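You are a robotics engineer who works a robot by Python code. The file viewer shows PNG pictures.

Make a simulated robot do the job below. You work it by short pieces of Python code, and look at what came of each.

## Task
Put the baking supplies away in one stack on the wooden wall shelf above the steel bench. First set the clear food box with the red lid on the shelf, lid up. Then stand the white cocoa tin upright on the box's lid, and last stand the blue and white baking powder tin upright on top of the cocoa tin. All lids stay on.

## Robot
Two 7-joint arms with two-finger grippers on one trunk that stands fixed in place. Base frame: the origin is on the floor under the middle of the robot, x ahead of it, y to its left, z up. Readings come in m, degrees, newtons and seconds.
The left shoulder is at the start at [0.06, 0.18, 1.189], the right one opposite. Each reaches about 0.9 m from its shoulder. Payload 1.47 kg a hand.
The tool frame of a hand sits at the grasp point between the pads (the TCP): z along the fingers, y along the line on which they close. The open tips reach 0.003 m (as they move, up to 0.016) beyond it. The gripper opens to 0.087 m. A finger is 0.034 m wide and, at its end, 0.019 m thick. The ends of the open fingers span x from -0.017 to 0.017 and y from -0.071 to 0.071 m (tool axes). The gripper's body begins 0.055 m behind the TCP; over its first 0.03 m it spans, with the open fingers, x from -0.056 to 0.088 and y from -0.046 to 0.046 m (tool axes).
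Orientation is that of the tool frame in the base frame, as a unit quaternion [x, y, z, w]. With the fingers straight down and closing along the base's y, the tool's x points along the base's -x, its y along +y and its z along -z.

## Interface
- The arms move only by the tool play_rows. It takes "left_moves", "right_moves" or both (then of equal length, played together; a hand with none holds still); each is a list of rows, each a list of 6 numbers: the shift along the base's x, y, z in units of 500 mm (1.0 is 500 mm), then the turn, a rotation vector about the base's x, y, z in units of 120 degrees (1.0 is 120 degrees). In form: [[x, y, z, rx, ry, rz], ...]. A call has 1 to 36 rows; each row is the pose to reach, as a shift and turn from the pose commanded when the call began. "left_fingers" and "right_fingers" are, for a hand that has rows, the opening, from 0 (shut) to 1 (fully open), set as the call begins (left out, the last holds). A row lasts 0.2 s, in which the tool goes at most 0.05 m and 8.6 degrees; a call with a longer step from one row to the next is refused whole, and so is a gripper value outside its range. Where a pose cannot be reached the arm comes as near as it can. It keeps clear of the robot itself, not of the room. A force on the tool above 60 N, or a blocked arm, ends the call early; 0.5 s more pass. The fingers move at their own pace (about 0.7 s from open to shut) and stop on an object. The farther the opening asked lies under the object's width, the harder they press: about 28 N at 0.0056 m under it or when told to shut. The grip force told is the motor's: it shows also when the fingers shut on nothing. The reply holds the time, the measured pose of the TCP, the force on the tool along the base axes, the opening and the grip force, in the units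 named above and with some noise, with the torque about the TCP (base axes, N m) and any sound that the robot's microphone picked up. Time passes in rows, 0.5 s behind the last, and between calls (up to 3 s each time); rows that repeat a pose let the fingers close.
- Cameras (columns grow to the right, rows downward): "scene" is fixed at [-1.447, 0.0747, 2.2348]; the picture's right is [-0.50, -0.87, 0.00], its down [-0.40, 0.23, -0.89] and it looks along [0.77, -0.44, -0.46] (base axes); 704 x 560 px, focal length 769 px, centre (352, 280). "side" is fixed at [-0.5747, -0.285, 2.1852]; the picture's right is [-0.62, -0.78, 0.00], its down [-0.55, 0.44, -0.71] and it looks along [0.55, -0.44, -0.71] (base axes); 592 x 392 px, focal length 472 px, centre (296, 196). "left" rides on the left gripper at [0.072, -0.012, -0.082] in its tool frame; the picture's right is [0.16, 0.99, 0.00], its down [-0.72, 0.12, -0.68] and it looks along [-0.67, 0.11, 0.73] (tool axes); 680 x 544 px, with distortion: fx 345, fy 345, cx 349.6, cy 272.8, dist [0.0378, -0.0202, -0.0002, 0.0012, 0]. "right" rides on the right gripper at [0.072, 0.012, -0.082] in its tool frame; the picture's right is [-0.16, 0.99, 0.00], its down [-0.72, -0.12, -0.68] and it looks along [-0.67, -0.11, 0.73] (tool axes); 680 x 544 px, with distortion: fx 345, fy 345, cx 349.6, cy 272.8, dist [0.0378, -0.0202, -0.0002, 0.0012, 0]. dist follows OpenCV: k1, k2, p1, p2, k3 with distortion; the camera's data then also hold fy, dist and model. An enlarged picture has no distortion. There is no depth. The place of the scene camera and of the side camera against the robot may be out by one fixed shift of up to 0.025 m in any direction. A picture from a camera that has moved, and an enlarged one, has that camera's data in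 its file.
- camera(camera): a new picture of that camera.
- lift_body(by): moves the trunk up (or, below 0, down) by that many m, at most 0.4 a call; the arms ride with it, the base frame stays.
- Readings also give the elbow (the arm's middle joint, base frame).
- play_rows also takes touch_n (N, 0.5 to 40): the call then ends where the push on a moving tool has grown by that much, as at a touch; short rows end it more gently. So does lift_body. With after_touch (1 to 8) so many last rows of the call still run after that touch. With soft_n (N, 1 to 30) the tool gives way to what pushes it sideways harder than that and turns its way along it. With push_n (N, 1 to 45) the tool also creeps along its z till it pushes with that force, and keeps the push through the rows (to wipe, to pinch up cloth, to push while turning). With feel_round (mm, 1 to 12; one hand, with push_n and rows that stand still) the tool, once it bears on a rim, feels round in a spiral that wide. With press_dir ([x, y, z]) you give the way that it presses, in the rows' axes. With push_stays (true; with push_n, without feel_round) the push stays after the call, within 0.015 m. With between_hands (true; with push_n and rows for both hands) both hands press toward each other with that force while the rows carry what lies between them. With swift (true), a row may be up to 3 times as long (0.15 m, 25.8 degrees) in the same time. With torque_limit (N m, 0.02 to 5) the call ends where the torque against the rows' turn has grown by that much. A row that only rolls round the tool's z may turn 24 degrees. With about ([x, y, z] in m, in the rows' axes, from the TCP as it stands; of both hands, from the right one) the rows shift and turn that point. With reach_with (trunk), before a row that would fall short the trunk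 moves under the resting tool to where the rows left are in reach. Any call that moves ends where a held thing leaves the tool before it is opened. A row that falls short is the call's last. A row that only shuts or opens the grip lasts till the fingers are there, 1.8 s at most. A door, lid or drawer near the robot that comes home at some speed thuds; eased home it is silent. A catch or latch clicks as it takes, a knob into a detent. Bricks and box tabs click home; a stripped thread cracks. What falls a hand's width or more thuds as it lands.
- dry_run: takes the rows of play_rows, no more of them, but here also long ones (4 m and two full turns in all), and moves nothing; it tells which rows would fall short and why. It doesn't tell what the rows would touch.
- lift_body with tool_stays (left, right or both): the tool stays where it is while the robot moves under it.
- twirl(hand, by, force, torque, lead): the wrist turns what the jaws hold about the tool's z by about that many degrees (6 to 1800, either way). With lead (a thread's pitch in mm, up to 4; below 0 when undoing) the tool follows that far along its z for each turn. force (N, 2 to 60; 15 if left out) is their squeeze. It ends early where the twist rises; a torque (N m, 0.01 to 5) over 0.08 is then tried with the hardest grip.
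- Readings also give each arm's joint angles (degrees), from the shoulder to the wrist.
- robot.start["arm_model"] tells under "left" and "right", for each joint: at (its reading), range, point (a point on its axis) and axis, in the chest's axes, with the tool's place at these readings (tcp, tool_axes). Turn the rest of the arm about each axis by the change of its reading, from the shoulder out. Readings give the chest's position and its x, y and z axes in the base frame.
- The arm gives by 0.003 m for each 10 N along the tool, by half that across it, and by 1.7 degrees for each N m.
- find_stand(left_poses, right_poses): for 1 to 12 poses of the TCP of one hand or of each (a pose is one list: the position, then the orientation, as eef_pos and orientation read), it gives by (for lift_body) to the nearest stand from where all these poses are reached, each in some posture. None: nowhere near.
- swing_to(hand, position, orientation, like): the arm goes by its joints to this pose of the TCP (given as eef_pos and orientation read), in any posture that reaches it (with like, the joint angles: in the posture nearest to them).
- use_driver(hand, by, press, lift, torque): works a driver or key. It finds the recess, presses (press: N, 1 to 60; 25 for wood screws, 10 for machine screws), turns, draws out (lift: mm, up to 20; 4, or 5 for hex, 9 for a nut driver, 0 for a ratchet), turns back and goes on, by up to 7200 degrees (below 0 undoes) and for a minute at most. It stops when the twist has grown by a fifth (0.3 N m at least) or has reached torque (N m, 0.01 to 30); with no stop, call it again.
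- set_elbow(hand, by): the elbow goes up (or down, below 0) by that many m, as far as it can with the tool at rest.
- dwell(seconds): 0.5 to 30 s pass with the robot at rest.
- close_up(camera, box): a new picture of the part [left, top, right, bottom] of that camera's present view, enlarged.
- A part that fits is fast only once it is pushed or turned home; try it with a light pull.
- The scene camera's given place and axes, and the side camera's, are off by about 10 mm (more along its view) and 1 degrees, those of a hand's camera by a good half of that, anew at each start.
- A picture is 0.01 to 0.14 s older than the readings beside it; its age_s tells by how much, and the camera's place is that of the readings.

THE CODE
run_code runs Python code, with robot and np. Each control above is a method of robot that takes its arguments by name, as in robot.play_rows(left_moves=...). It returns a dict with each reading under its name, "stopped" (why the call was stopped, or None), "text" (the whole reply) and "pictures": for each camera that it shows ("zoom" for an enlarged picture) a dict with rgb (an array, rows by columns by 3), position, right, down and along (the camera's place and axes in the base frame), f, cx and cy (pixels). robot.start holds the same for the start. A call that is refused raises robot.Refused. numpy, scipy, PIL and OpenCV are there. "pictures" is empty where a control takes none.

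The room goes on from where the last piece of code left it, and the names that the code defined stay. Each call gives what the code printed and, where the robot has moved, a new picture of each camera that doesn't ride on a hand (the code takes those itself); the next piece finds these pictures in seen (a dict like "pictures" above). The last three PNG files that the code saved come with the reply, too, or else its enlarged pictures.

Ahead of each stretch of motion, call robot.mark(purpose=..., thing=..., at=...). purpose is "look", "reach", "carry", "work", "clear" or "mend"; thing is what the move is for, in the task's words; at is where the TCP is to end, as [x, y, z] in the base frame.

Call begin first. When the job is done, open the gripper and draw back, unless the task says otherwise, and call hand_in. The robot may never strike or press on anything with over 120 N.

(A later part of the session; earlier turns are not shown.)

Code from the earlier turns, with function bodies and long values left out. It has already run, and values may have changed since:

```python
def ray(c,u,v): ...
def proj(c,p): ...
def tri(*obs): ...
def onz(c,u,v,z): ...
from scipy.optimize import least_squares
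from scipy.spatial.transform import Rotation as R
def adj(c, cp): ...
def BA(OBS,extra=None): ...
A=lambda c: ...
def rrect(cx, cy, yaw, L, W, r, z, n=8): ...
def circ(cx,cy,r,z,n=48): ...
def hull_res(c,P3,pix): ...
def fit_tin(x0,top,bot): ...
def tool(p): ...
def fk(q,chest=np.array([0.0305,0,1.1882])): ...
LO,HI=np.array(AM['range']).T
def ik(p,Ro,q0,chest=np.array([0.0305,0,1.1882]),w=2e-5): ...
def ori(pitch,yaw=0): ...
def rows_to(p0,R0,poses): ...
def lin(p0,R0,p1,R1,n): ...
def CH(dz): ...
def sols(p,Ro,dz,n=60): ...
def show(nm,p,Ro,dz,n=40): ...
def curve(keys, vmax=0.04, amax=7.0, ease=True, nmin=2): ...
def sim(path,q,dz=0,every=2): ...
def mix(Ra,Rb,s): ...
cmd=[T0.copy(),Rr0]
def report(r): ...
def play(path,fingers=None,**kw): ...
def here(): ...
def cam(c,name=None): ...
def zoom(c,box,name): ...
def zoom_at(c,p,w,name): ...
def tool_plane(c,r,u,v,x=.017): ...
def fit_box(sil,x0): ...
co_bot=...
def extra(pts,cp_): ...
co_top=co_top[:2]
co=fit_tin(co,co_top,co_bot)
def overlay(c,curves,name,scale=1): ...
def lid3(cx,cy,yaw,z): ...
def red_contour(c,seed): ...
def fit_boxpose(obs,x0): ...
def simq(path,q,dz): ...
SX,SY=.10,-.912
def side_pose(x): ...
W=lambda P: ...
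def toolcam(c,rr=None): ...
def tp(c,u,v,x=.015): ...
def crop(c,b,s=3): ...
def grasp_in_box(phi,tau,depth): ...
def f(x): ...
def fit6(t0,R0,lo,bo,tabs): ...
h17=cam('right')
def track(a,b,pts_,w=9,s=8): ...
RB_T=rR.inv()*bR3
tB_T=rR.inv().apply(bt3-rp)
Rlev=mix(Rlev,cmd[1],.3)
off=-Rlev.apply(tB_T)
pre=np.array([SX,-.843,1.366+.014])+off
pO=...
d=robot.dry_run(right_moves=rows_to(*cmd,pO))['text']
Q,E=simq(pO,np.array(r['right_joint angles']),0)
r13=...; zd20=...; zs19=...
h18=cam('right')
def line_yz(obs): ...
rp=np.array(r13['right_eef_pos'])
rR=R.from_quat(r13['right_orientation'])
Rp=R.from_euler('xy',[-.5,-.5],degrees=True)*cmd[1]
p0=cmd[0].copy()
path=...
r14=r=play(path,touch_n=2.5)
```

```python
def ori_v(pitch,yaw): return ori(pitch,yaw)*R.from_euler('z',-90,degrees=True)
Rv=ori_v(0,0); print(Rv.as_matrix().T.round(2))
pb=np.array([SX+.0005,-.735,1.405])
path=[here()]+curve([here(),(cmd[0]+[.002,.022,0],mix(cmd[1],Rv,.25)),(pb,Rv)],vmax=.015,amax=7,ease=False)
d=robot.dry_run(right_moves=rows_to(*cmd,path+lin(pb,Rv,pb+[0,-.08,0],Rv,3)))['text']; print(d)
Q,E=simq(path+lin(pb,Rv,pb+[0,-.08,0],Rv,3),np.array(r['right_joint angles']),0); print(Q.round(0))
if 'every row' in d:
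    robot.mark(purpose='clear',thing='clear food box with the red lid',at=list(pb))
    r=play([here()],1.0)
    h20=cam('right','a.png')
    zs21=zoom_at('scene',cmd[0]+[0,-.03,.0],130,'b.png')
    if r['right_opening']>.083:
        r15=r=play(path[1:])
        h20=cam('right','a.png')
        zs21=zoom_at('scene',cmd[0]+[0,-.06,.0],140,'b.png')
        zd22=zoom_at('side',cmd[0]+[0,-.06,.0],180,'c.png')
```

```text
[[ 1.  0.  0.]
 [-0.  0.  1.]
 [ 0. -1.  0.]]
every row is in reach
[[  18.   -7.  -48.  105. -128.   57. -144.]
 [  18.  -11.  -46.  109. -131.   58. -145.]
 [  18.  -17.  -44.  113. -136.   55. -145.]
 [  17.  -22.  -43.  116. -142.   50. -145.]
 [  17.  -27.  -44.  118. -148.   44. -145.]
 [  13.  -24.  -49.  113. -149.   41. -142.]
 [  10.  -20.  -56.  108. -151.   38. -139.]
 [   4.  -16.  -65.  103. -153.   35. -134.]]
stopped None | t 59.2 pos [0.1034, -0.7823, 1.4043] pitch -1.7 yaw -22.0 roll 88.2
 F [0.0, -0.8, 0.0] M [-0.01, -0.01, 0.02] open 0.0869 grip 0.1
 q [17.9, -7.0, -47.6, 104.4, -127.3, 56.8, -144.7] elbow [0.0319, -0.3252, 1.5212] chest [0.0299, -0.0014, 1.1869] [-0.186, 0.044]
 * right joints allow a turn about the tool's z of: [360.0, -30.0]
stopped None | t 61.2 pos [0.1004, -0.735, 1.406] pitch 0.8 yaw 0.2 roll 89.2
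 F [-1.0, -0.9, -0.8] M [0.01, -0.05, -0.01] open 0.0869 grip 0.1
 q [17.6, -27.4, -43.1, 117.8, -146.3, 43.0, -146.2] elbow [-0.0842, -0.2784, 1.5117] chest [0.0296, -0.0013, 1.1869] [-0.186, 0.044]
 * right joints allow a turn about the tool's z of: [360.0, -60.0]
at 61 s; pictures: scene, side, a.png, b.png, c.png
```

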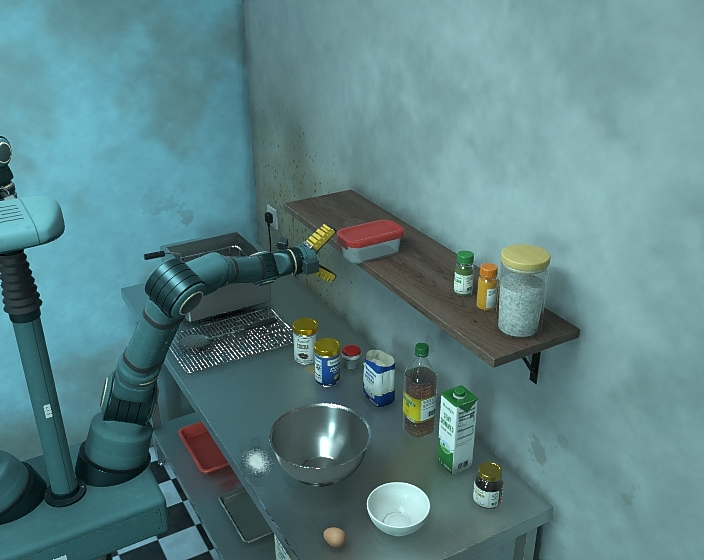

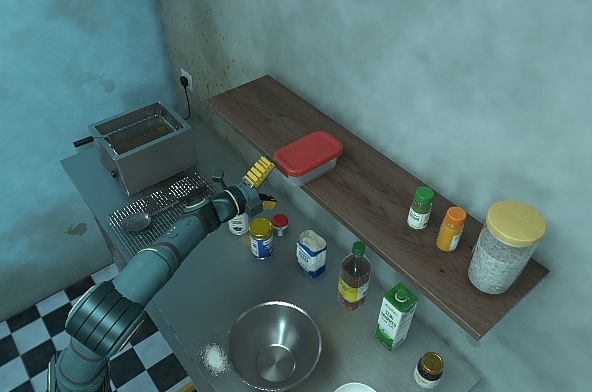

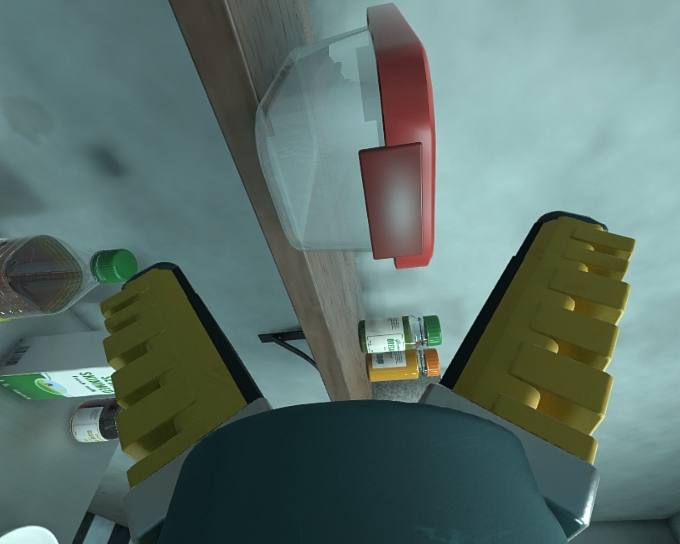

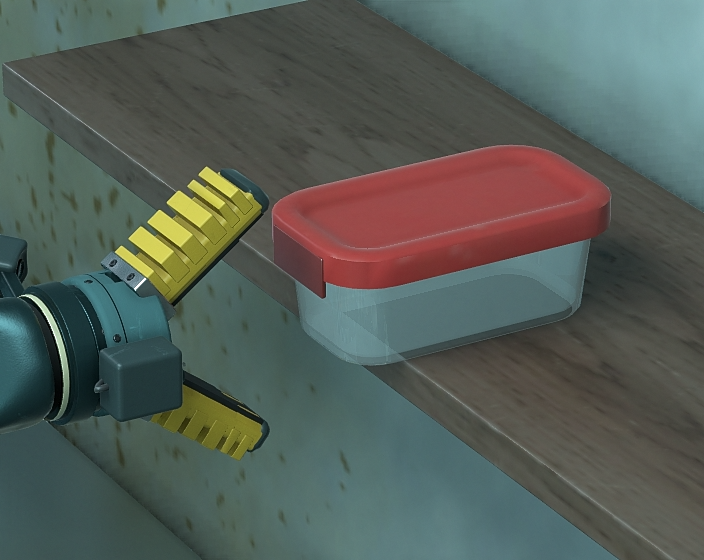

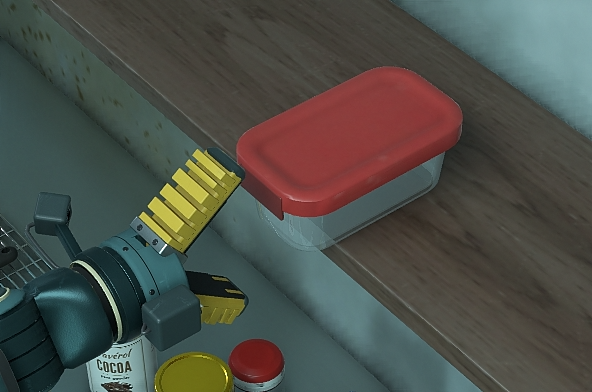

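```python
bt5,bR5=fit6(np.array([.1,-.847,1.367]),R.identity(),[(h20,[(393,3),(426,55),(435,140),(434,230),(428,266)]),(zd22,[(250,128),(320,91),(365,70),(390,67),(420,77),(458,108),(458,140),(400,176),(335,211),(305,217),(237,150)]),(zs21,[(300,188),(420,161),(510,145),(560,156),(606,186),(608,225),(590,239),(480,264),(365,290),(273,212)])],[(zd22,[(315,251),(370,223),(430,190)]),(zs21,[(370,365),(470,344),(560,322)])],[(h20,[(422,253),(420,143),(360,151),(374,259)])])
robot.mark(purpose='work',thing='clear food box with the red lid',at=[round(bt5[0],3),-.816,1.417])
r16=r=play([(np.array([bt5[0],-.737,1.411]),Rv),(np.array([bt5[0],-.739,1.417]),Rv)]+[(np.array([bt5[0],-.740,1.417]),Rv)]*1,0.0)
h21=cam('right','a.png')
zs22=zoom_at('scene',cmd[0]+[0,-.03,.0],110,'b.png')
zd23=zoom_at('side',cmd[0]+[0,-.03,.0],130,'c.png')
```

```text
box [ 0.1041 -0.85    1.3703] euler xyz [0.1 0.2 2. ] res 1.3 5.7
stopped None | t 62.6 pos [0.1035, -0.7403, 1.4178] pitch 0.8 yaw 0.1 roll 89.2
 F [0.5, -0.1, 0.1] M [0.03, -0.04, -0.01] open 0.0 grip 18.9
 q [18.5, -26.5, -41.8, 115.5, -144.0, 41.4, -147.9] elbow [-0.079, -0.278, 1.5125] chest [0.0299, -0.0015, 1.1869] [-0.186, 0.044]
 * right joints allow a turn about the tool's z of: [360.0, -60.0]
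at 63 s; pictures: scene, side, a.png, b.png, c.png
```

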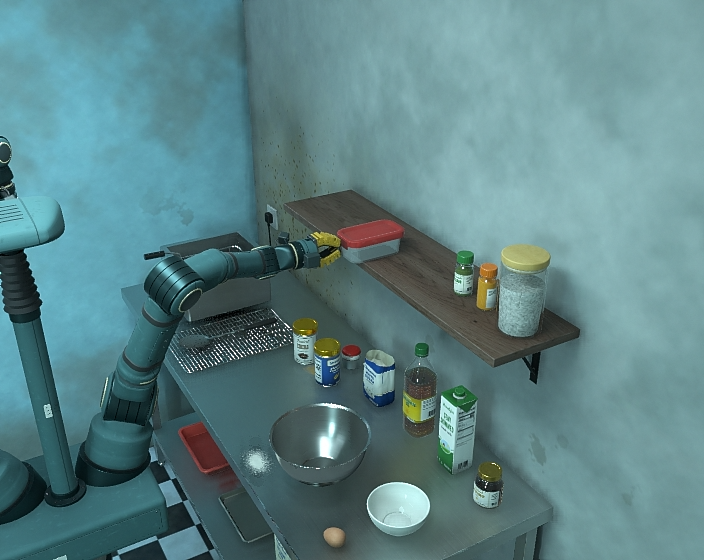

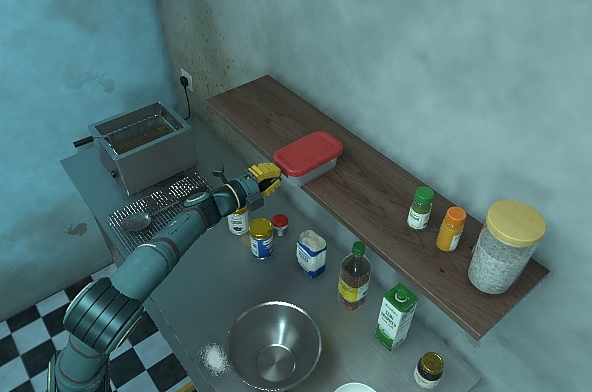

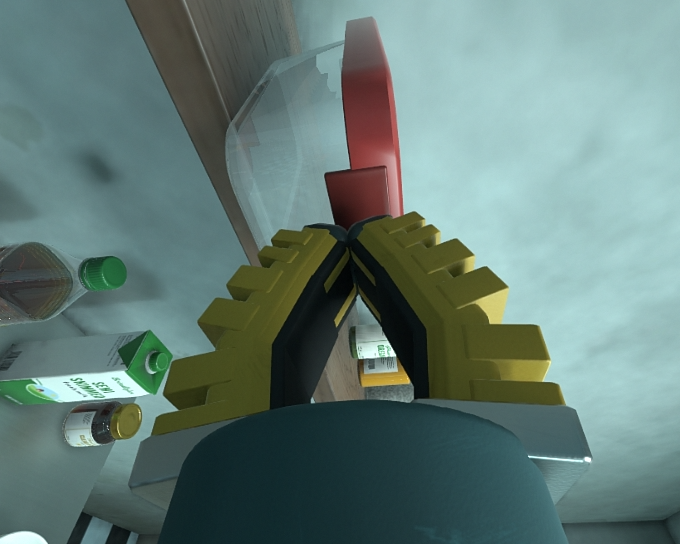

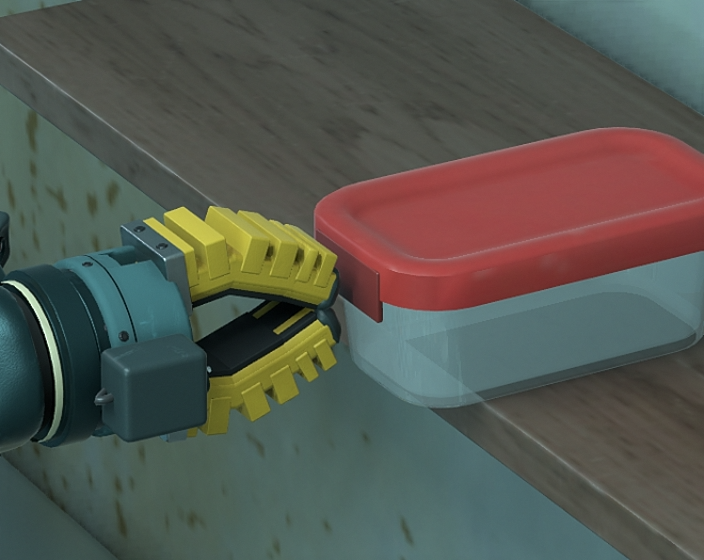

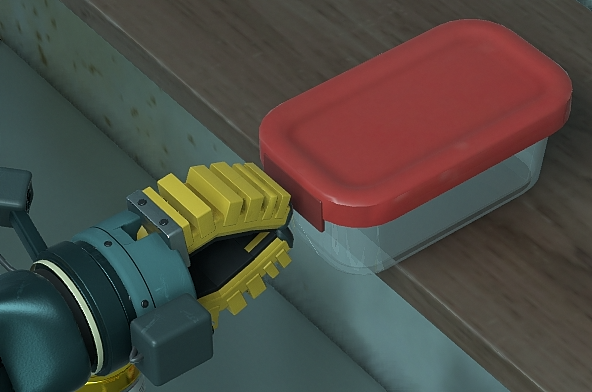

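```python
print('tip',tri((A(zs22),340,327),(A(zd23),293,240)))
tgt=np.array([.1035,-.8135,1.419])
robot.mark(purpose='work',thing='clear food box with the red lid',at=list(tgt))
r17=r=play(lin(*here(),tgt,Rv,8),touch_n=6)
h22=cam('right','a.png')
zs23=zoom_at('scene',[.103,-.89,1.41],120,'b.png')
zd24=zoom_at('side',[.103,-.89,1.41],140,'c.png')
```

```text
tip (array([ 0.0883, -0.7529,  1.4085]), [0.0, 0.0])
stopped None | t 65.9 pos [0.1038, -0.813, 1.4188] pitch 0.8 yaw 0.1 roll 89.2
 F [-0.9, -0.1, -0.2] M [-0.02, 0.01, -0.04] open 0.0 grip 19.0
 q [7.7, -15.9, -60.3, 101.4, -148.8, 32.4, -138.3] elbow [-0.024, -0.3214, 1.513] chest [0.03, -0.0014, 1.1866] [-0.186, 0.044]
 * right joints allow a turn about the tool's z of: [360.0, -50.0]
at 66 s; pictures: scene, side, a.png, b.png, c.png
```

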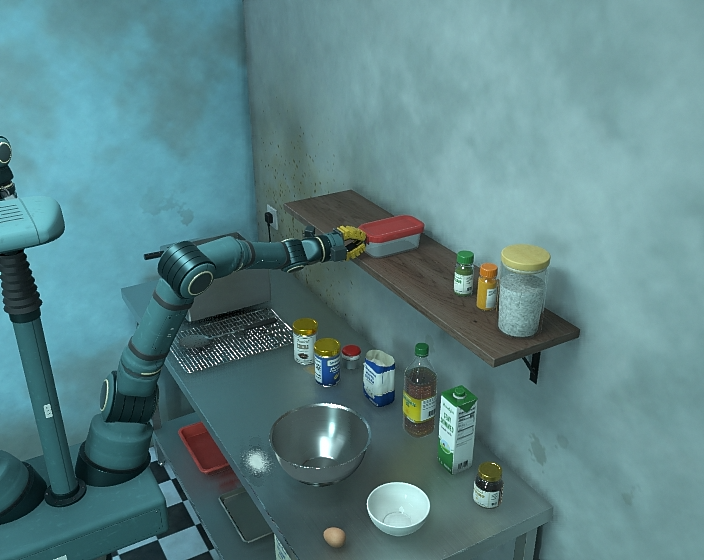

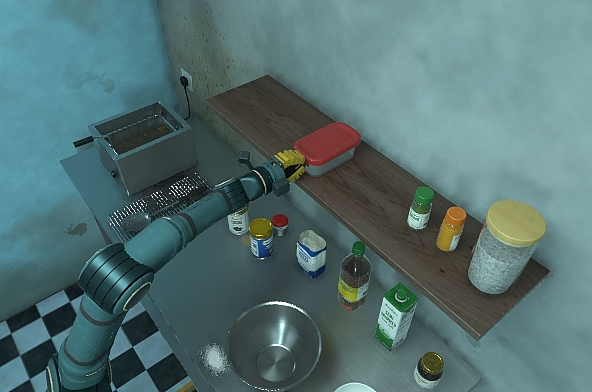

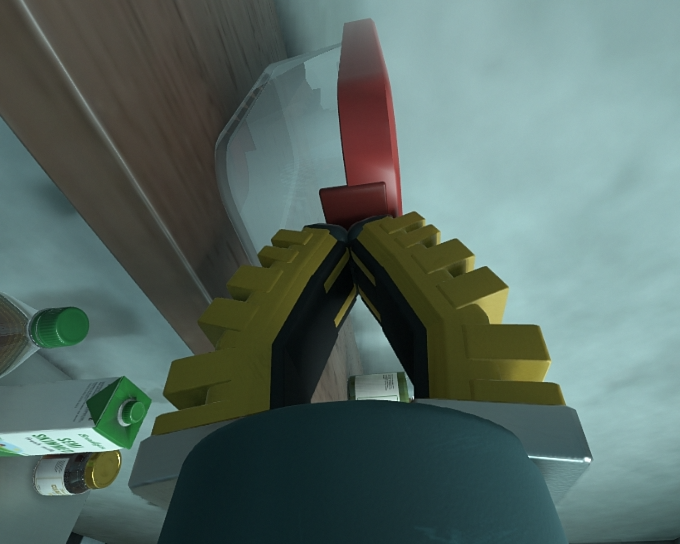

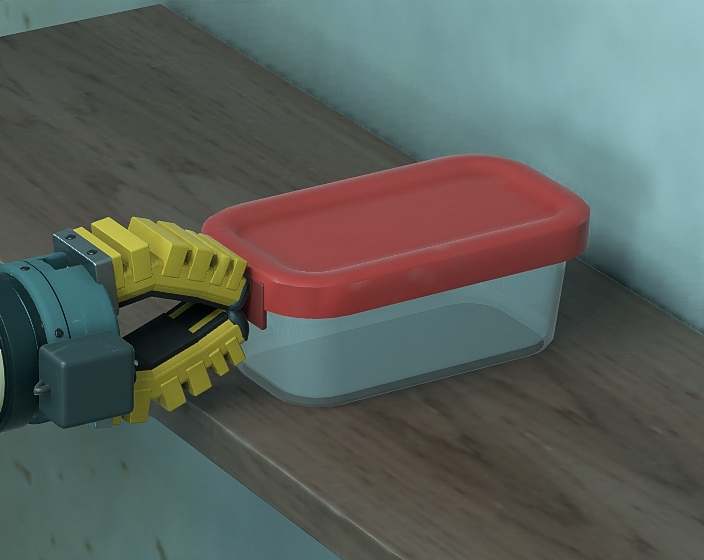

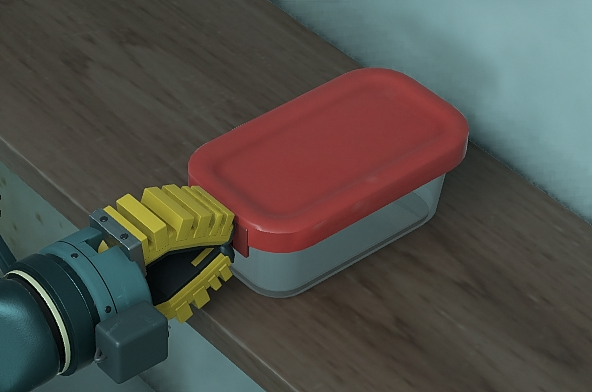

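```python
YC=6
Rc=ori(3,YC); dirc=Rc.apply([0,0,1.])
Gc=np.array([co[0],co[1],.925])+dirc*.008
prec=Gc-dirc*.085
back=np.array([.108,-.772,1.416])
pa=curve([here(),(back,Rv)],vmax=.025,ease=False)
pbb=curve([(back,Rv),([.19,-.70,1.35],mix(Rv,Rc,.25)),([.38,-.69,1.08],mix(Rv,Rc,.9)),(prec,Rc)],vmax=.04,amax=7.5)
d=robot.dry_run(right_moves=rows_to(*cmd,pa+pbb+[(Gc,Rc)]))['text']; print(len(pbb),d)
Q,E=simq(pa+pbb+[(Gc,Rc)],np.array(r['right_joint angles']),0); print(Q[::3].round(0),Q[-1].round(0),np.minimum(Q-LO,HI-Q).min(0).round(0),np.abs(np.diff(Q,axis=0)).max(0).round(0))
if 'every row' in d:
    robot.mark(purpose='clear',thing='clear food box with the red lid',at=list(back))
    r=play(pa)
    robot.mark(purpose='reach',thing='white cocoa tin',at=list(Gc.round(3)))
    r18=r=play(pbb,1.0)
    h23=cam('right','a.png')
    zs24=zoom_at('scene',[.103,-.91,1.41],100,'b.png')
    zd25=zoom_at('side',[.103,-.91,1.41],110,'c.png')
```

```text
19 every row is in reach
[[  10.  -19.  -55.  106. -149.   37. -141.]
 [  11.  -24.  -47.  116. -145.   46. -140.]
 [   2.  -18.  -49.  126. -143.   61. -112.]
 [   2.    5.  -55.  126. -144.   61.  -68.]
 [  12.   26.  -45.  121. -141.   64.  -31.]
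 [  20.   44.  -36.  110. -136.   68.  -12.]
 [  29.   60.  -30.   90. -133.   66.   -7.]
 [  40.   72.  -30.   59. -130.   52.  -15.]] [  40.   72.  -30.   59. -130.   52.  -15.] [89. 46. 92. 21. 15. 47. 28.] [ 9.  8.  5. 22.  2. 11. 15.]
stopped None | t 67.5 pos [0.1076, -0.7729, 1.4154] pitch 0.8 yaw 0.1 roll 89.2
 F [0.0, 0.4, 0.5] M [0.01, 0.02, 0.01] open 0.0 grip 19.2
 q [14.2, -21.6, -48.8, 109.7, -146.0, 38.4, -144.1] elbow [-0.0549, -0.2984, 1.5111] chest [0.0299, -0.0014, 1.1866] [-0.186, 0.044]
 * right joints allow a turn about the tool's z of: [360.0, -60.0]
stopped None | t 71.8 pos [0.4462, -0.7449, 0.9286] pitch 2.5 yaw 6.5 roll -0.0
 F [-0.9, -0.2, 0.2] M [-0.01, 0.03, 0.0] open 0.0872 grip 0.0
 q [29.6, 67.4, -33.5, 81.4, -130.6, 62.1, -5.0] elbow [0.3528, -0.3993, 1.2278] chest [0.0299, -0.0014, 1.1874] [-0.186, 0.044]
 * right joints allow a turn about the tool's z of: [210.0, -210.0]
at 72 s; pictures: scene, side, a.png, b.png, c.png
```

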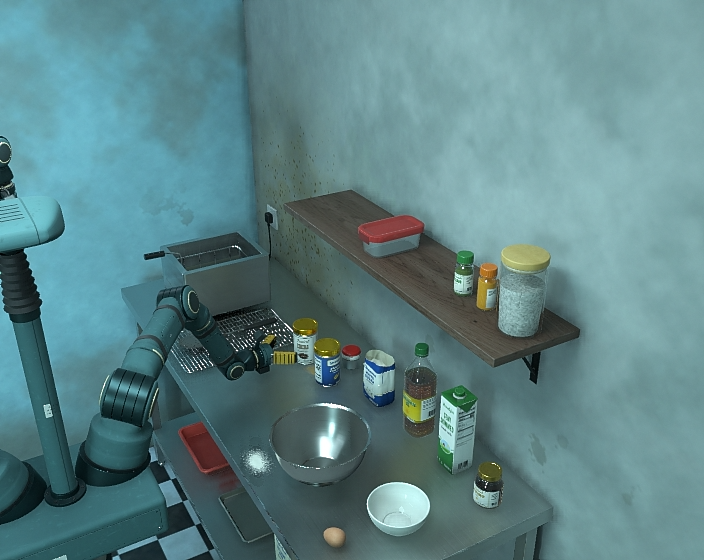

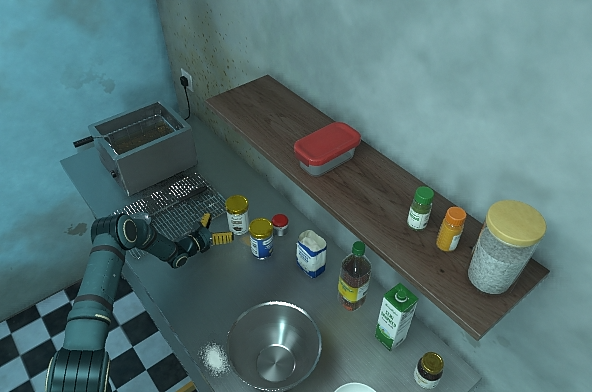

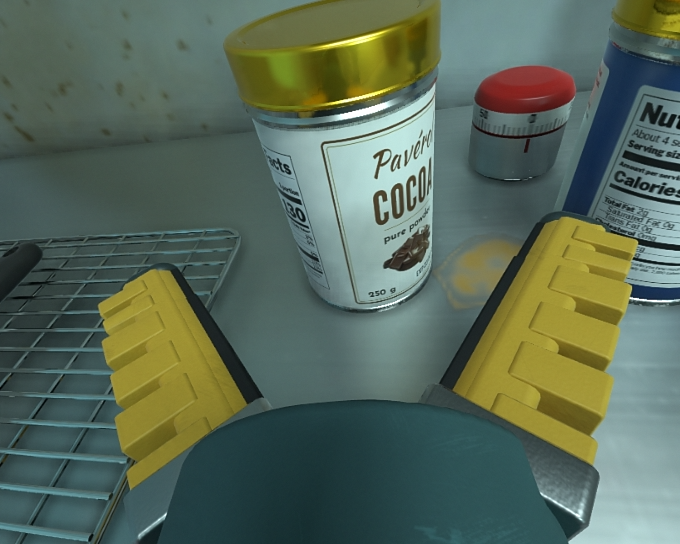

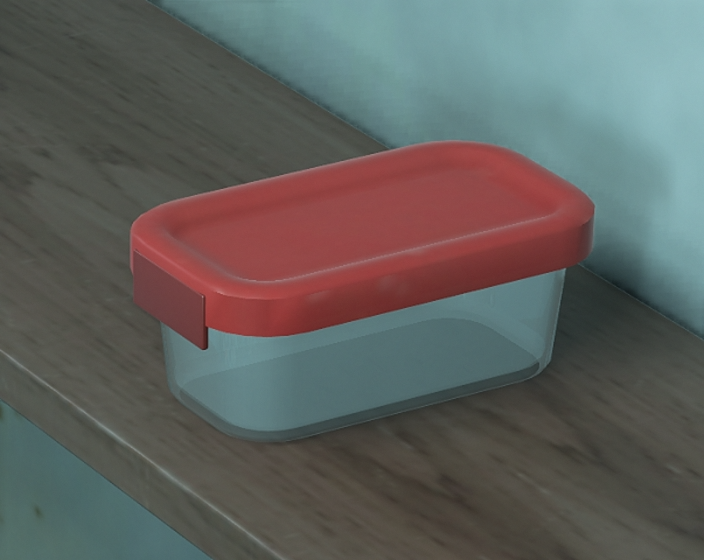

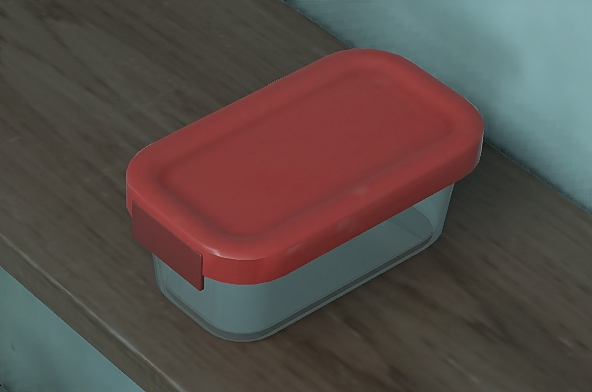

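```python
h23b=cam('right'); print(h23['position'],h23b['position'],track(h23,h23b,[(324,145),(380,292),(232,234)]))
bt6,bR6=fit6(np.array([.1,-.912,1.368]),R.identity(),[(zs24,red_contour(zs24,(360,210))),(zd25,red_contour(zd25,(300,150)))],[(zs24,[(270,444),(400,412),(520,382),(190,413)]),(zd25,[(245,342),(330,297),(425,250),(180,308)])],[(zs24,[(203,295),(133,251),(134,302),(206,349)]),(zd25,[(201,255),(132,203),(133,239),(202,291)])])
def fit_tin2(x0,top,bot,side,fix=None):
    def f(x):
        cx,cy,r,z,rb,zb=x
        out=[hull_res(A(c),circ(cx,cy,r,z),p)*w for c,p,w in top]+[hull_res(A(c),circ(cx,cy,rb,zb),p)*w for c,p,w in bot]
        for c,p,w in side:
            for u,v in p:
                o,d=ray(A(c),u,v);n=np.array([d[1],-d[0]]);n/=np.linalg.norm(n);out.append([(abs(n@(np.array([cx,cy])-o[:2]))-rb)/.0005*w])
        if fix: out.append([(x[i]-v)/.0003 for i,v in fix.items()])
        return np.concatenate(out)
    s=least_squares(f,x0,x_scale=.01,loss='soft_l1'); print('tin',s.x.round(4),np.median(np.abs(s.fun)).round(1),np.abs(s.fun).max().round(1)); return s.x
co2=fit_tin2(co,[(c,p,.2) for c,p in co_top]+[(h23,[(224,45),(260,20),(310,3)],1)],[(c,p,.2) for c,p in co_bot]+[(h23,[(335,306),(370,311),(405,300),(425,280)],1)],[(h23,[(253,125),(280,197),(306,270),(437,100),(434,180),(432,255)],1)])
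overlay(h23,[circ(co2[0],co2[1],co2[2],co2[3]),circ(co2[0],co2[1],co2[4],co2[5]),circ(co2[0],co2[1],co2[4],.925),circ(co2[0],co2[1],co2[2],co2[3]-.02)],'a.png')
zs25=zoom_at('scene',[.45,-.78,.93],100,'b.png')
zd26=zoom_at('side',[.45,-.78,.93],100,'c.png')
```

```text
[ 0.4265 -0.6683  1.0045] [ 0.4265 -0.6683  1.0045] [(0.0, 0.0, 1.0), (0.0, 0.0, 1.0), (0.0, 0.0, 1.0)]
box [ 0.1082 -0.9163  1.3675] euler xyz [0.3 0.3 0.7] res 0.7 23.1
tin [ 0.4549 -0.8213  0.0403  0.9847  0.0395  0.8568] 0.3 1.4
at 72 s; pictures: a.png, b.png, c.png
```

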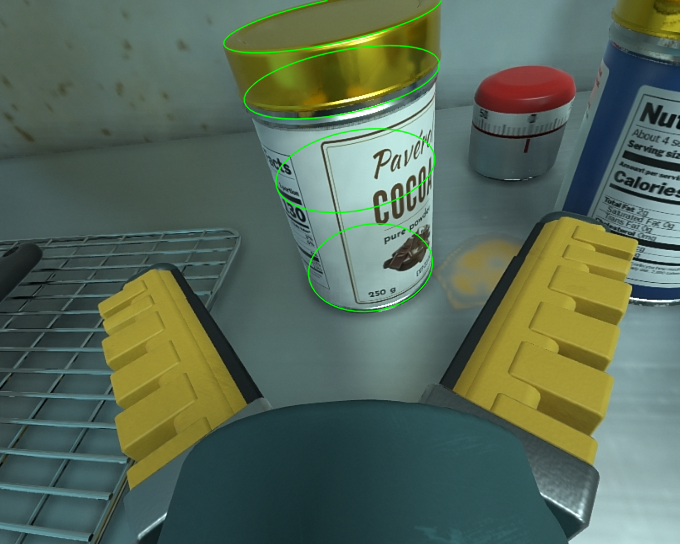

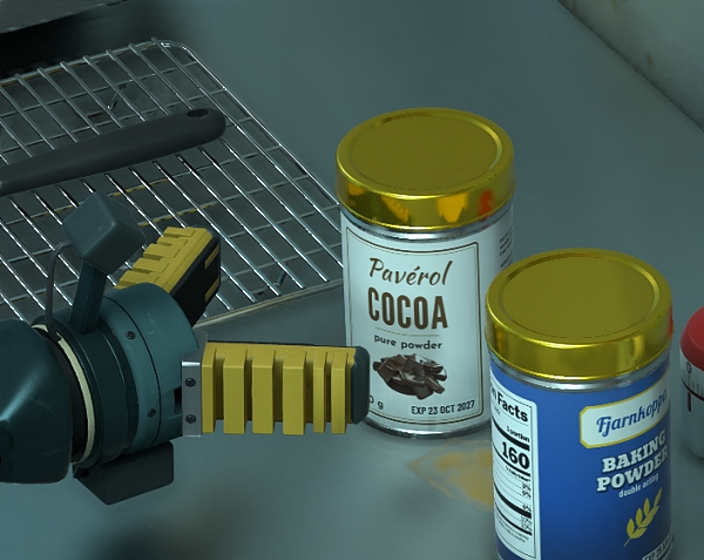

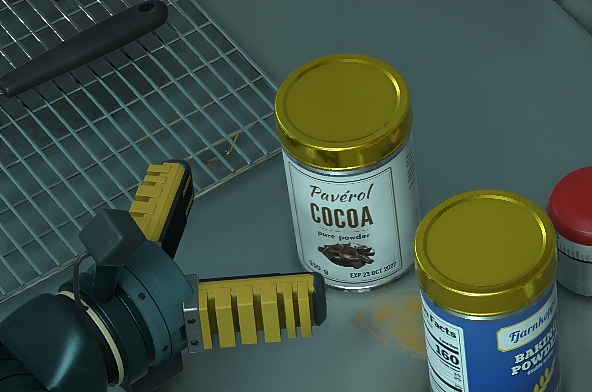

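```python
Rc=ori(1.5,YC); dirc=Rc.apply([0,0,1.])
Gc=np.array([co2[0],co2[1],.925])+dirc*.008
robot.mark(purpose='reach',thing='white cocoa tin',at=list(Gc.round(3)))
p0=cmd[0].copy()
path=[(p0+(Gc-p0)*s,mix(cmd[1],Rc,s)) for s in (.12,.32,.54,.73,.87,.95,1.0)]
r19=r=play(path)
h24=cam('right','a.png')
zs26=zoom_at('scene',[.45,-.80,.93],90,'b.png')
zd27=zoom_at('side',[.45,-.80,.93],90,'c.png')
```

```text
stopped None | t 73.7 pos [0.4557, -0.8304, 0.9247] pitch 1.3 yaw 6.5 roll -0.1
 F [0.8, -0.2, 0.3] M [-0.05, -0.03, -0.03] open 0.0872 grip 0.0
 q [38.4, 74.0, -34.6, 59.2, -128.4, 52.0, -12.2] elbow [0.3253, -0.429, 1.1705] chest [0.0299, -0.0014, 1.1874] [-0.186, 0.044]
 * right joints allow a turn about the tool's z of: [210.0, -170.0]
at 74 s; pictures: scene, side, a.png, b.png, c.png
```

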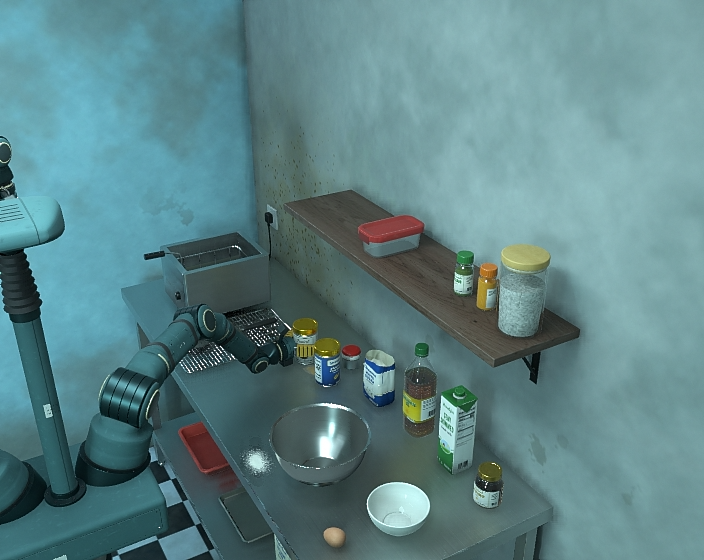

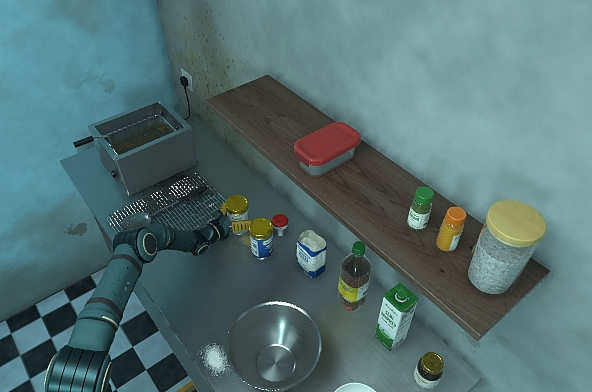

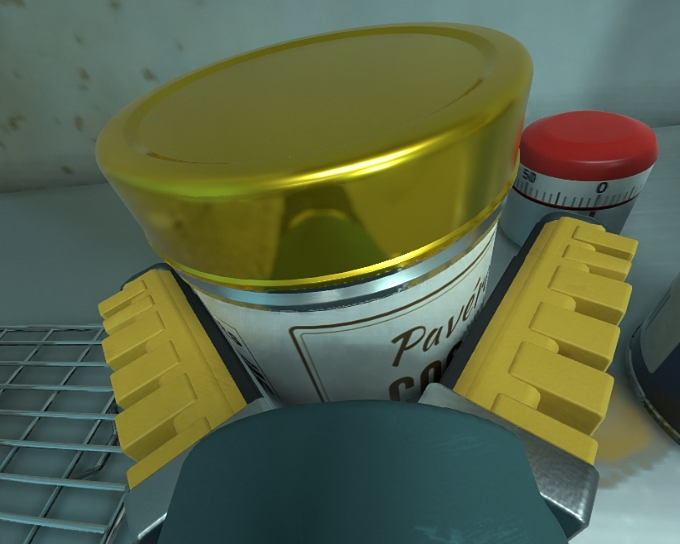

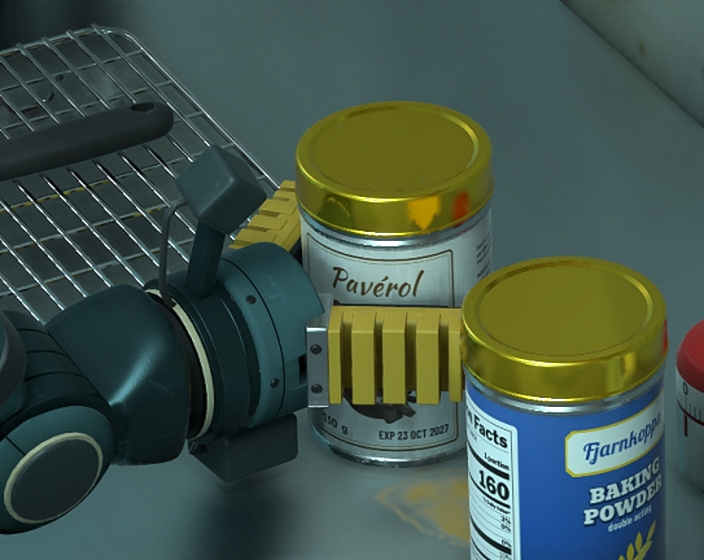

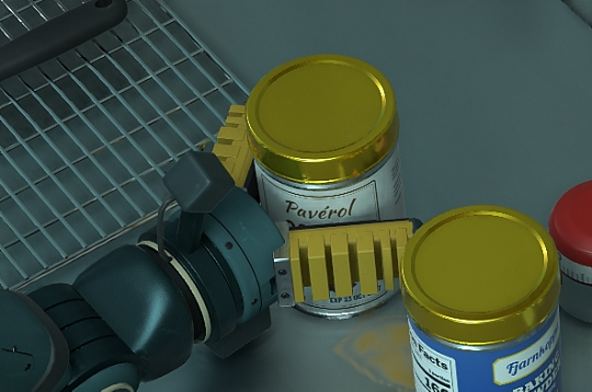

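```python
r20=r=play([here()],.45)
h25=cam('right','a.png')
zs27=zoom_at('scene',[.45,-.80,.93],90,'b.png')
zd28=zoom_at('side',[.45,-.80,.93],90,'c.png')
print(track(h24,h25,[(292,329),(405,345)],s=15))
```

```text
stopped None | t 74.6 pos [0.4558, -0.8303, 0.9249] pitch 1.2 yaw 6.5 roll -0.0
 F [-0.2, 0.0, -0.1] M [-0.05, 0.05, -0.02] open 0.0763 grip 24.7
 q [38.4, 74.0, -34.6, 59.2, -128.3, 52.0, -12.4] elbow [0.328, -0.4276, 1.1737] chest [0.0299, -0.0014, 1.1874] [-0.186, 0.044]
 * right joints allow a turn about the tool's z of: [210.0, -170.0]
[(0.0, -8.6, 0.46), (-15.0, -15.0, 0.51)]
at 75 s; pictures: scene, side, a.png, b.png, c.png
```

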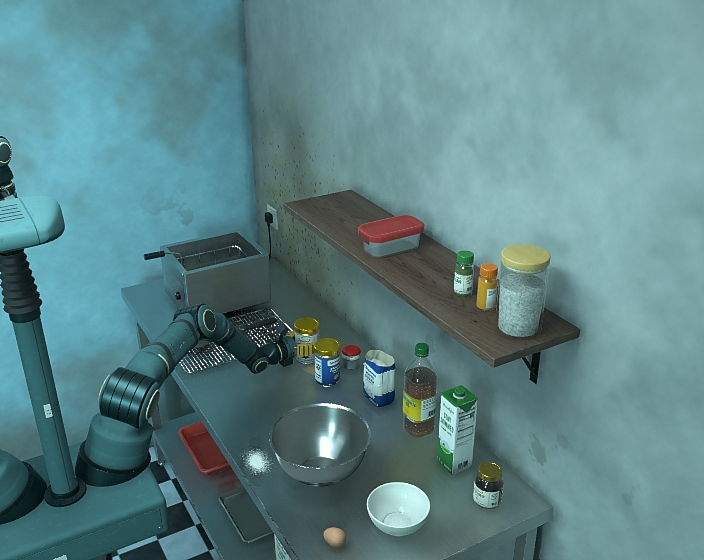

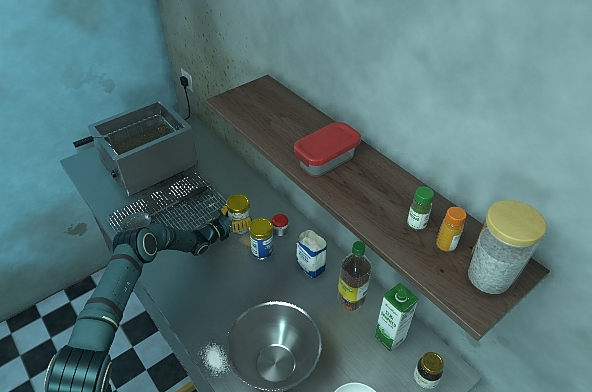

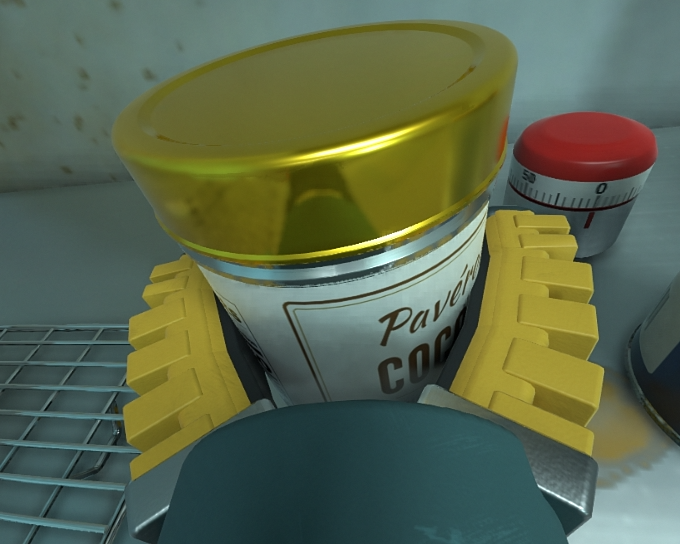

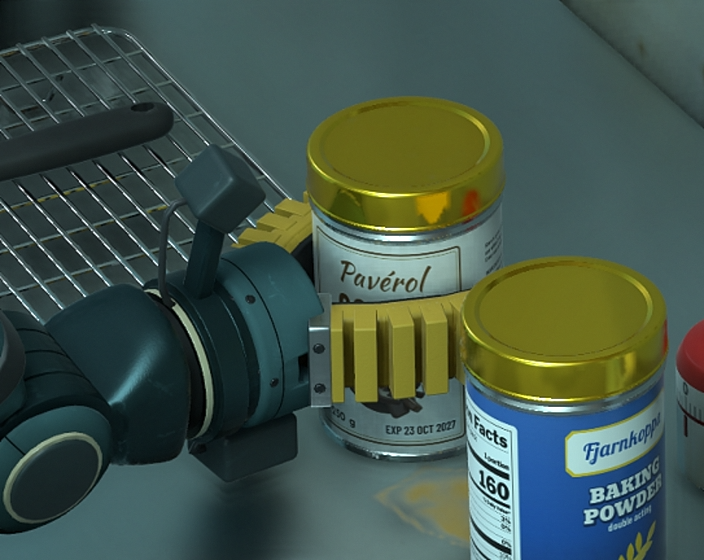

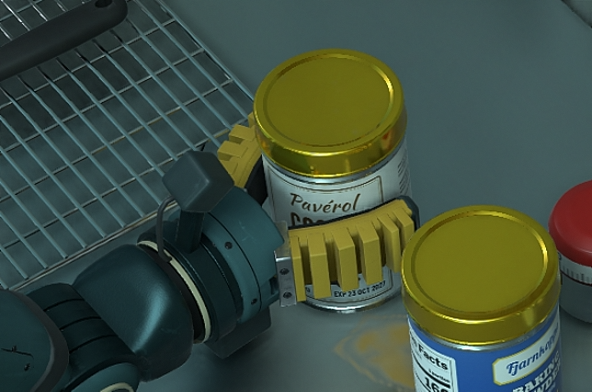

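```python
h26=cam('right'); TP=[(285,306),(390,322),(400,368),(560,222),(158,270)]
print(track(h25,h26,TP))
robot.mark(purpose='carry',thing='white cocoa tin',at=[.107,-.918,1.503])
Gc_meas=np.array(r20['right_eef_pos'])
path=curve([here(),(cmd[0]+[-.004,.018,.03],Rc)],vmax=.015)
r21=r=play(path)
h27=cam('right','a.png')
print(track(h26,h27,TP))
zs28=zoom_at('scene',[.45,-.80,.95],90,'b.png')
zd29=zoom_at('side',[.45,-.80,.95],90,'c.png')
```

```text
[(0.0, 0.0, 1.0), (0.0, 0.0, 1.0), (0.0, 0.0, 1.0), (0.0, 0.0, 1.0), (0.0, 0.0, 1.0)]
stopped None | t 76.0 pos [0.4527, -0.8128, 0.9543] pitch 1.1 yaw 6.5 roll -0.1
 F [-0.6, -0.3, -3.1] M [0.0, -0.03, 0.05] open 0.0763 grip 24.5
 q [34.3, 68.3, -35.8, 69.2, -130.4, 54.1, -9.3] elbow [0.3349, -0.4188, 1.2139] chest [0.0301, -0.0017, 1.1873] [-0.186, 0.044]
 * right joints allow a turn about the tool's z of: [210.0, -180.0]
[(0.2, 0.0, 1.0), (0.2, -0.2, 1.0), (0.2, 0.0, 1.0), (-0.6, -0.2, 0.95), (0.8, -0.6, 1.0)]
at 76 s; pictures: scene, side, a.png, b.png, c.png
```

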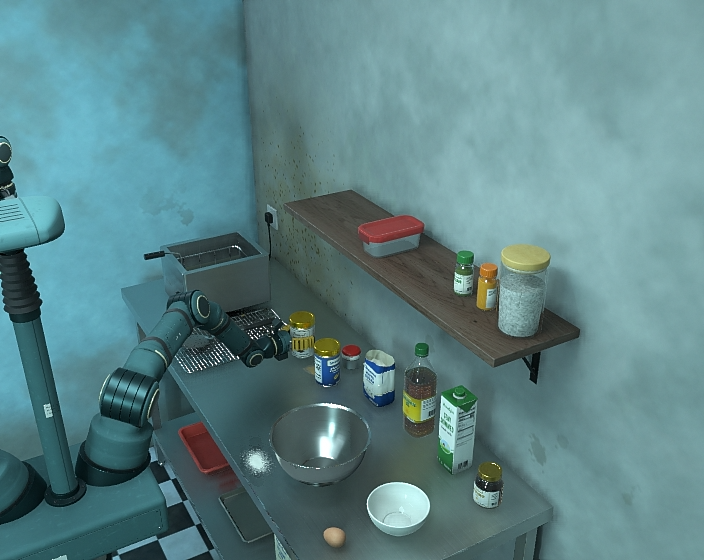

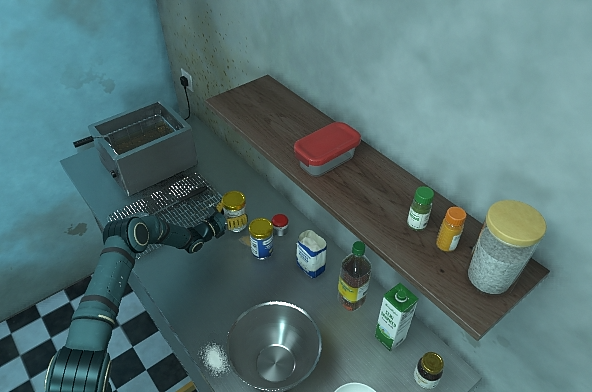

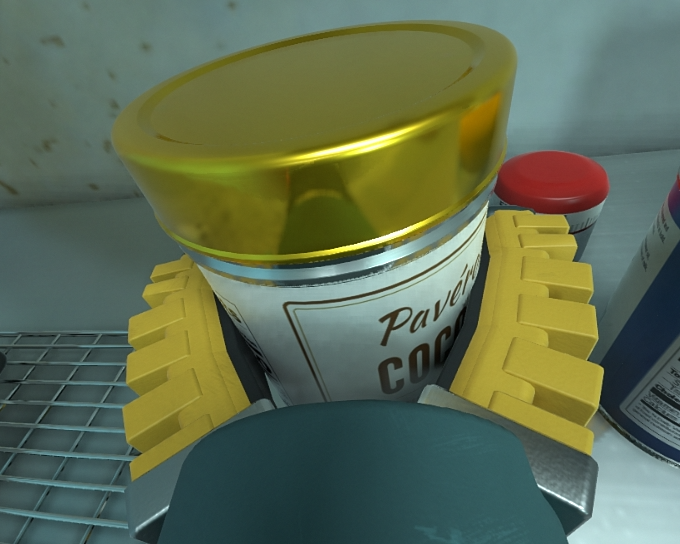

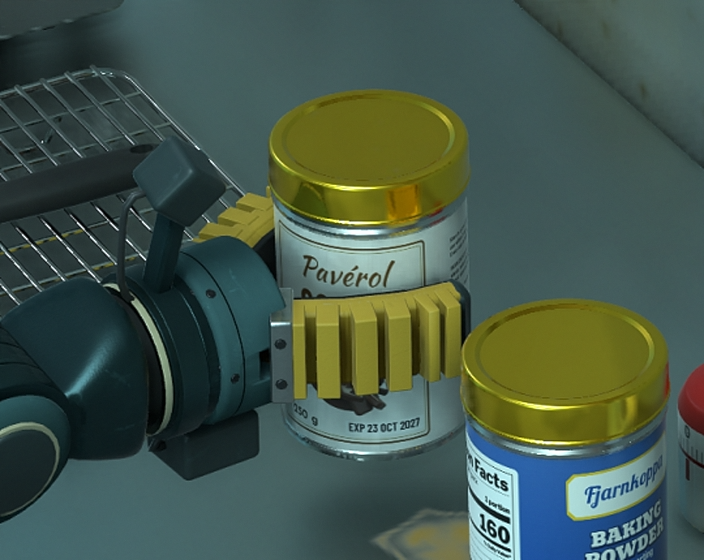

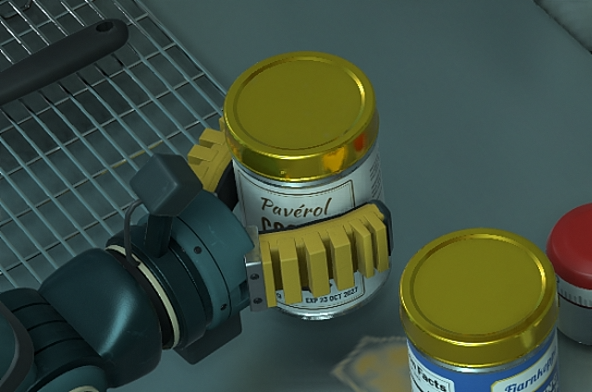

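```python
Rs=ori(1.3,-13); ds=Rs.apply([0,0,1.])
over=np.array([.107,-.9155,1.517])+ds*.003
pC=curve([here(),([.42,-.73,1.07],mix(Rc,Rs,.2)),([.30,-.70,1.35],mix(Rc,Rs,.7)),([.195,-.745,1.505],Rs),([.127,-.855,1.532],Rs),(over,Rs)],vmax=.03)
d=robot.dry_run(right_moves=rows_to(*cmd,pC))['text']; print(len(pC),d)
Q,E=simq(pC,np.array(r['right_joint angles']),0); print(Q[-6:].round(0),np.minimum(Q-LO,HI-Q).min(0).round(0),np.abs(np.diff(Q,axis=0)).max(0).round(0))
print([(round(float(p[1])-.038,3),round(float(p[2])-.068,3)) for p,_ in pC if -.86<p[1]-.038<-.76 and p[2]>1.2])
if 'every row' in d:
    robot.mark(purpose='carry',thing='white cocoa tin',at=list((over-[0,0,.015]).round(3)))
    r22=r=play(pC)
    h28=cam('right','a.png')
    print(track(h27,h28,TP))
    zs29=zoom_at('scene',[.107,-.90,1.47],140,'b.png')
    zd30=zoom_at('side',[.107,-.90,1.47],170,'c.png')
```

```text
31 every row is in reach
[[   1.  -10.  -54.   82. -111.   45.  -86.]
 [   5.   -3.  -61.   77. -103.   36.  -86.]
 [  16.    5.  -64.   70.  -91.   24.  -87.]
 [  29.   12.  -60.   64.  -77.   18.  -94.]
 [  38.   15.  -55.   60.  -69.   15.  -99.]
 [  43.   16.  -52.   57.  -65.   15. -102.]] [86. 51. 83. 34. 34. 47. 70.] [14.  8.  7.  7. 14. 11.  6.]
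[(-0.769, 1.418), (-0.782, 1.436), (-0.801, 1.447), (-0.824, 1.454), (-0.849, 1.46)]
stopped None | t 82.8 pos [0.1064, -0.9206, 1.5162] pitch 1.1 yaw -12.3 roll -0.3
 F [-0.2, 0.8, -2.9] M [-0.03, 0.05, 0.02] open 0.0763 grip 24.3
 q [39.7, 17.5, -58.0, 57.3, -58.0, 12.5, -105.7] elbow [0.1361, -0.3987, 1.4694] chest [0.0299, -0.0016, 1.1869] [-0.186, 0.044]
 * right joints allow a turn about the tool's z of: [360.0, -70.0]
[(0.2, 0.0, 0.99), (0.0, -0.2, 1.0), (-0.2, -0.8, 0.76), (0.8, 1.0, 0.48), (0.6, -0.4, 0.75)]
at 83 s; pictures: scene, side, a.png, b.png, c.png
```

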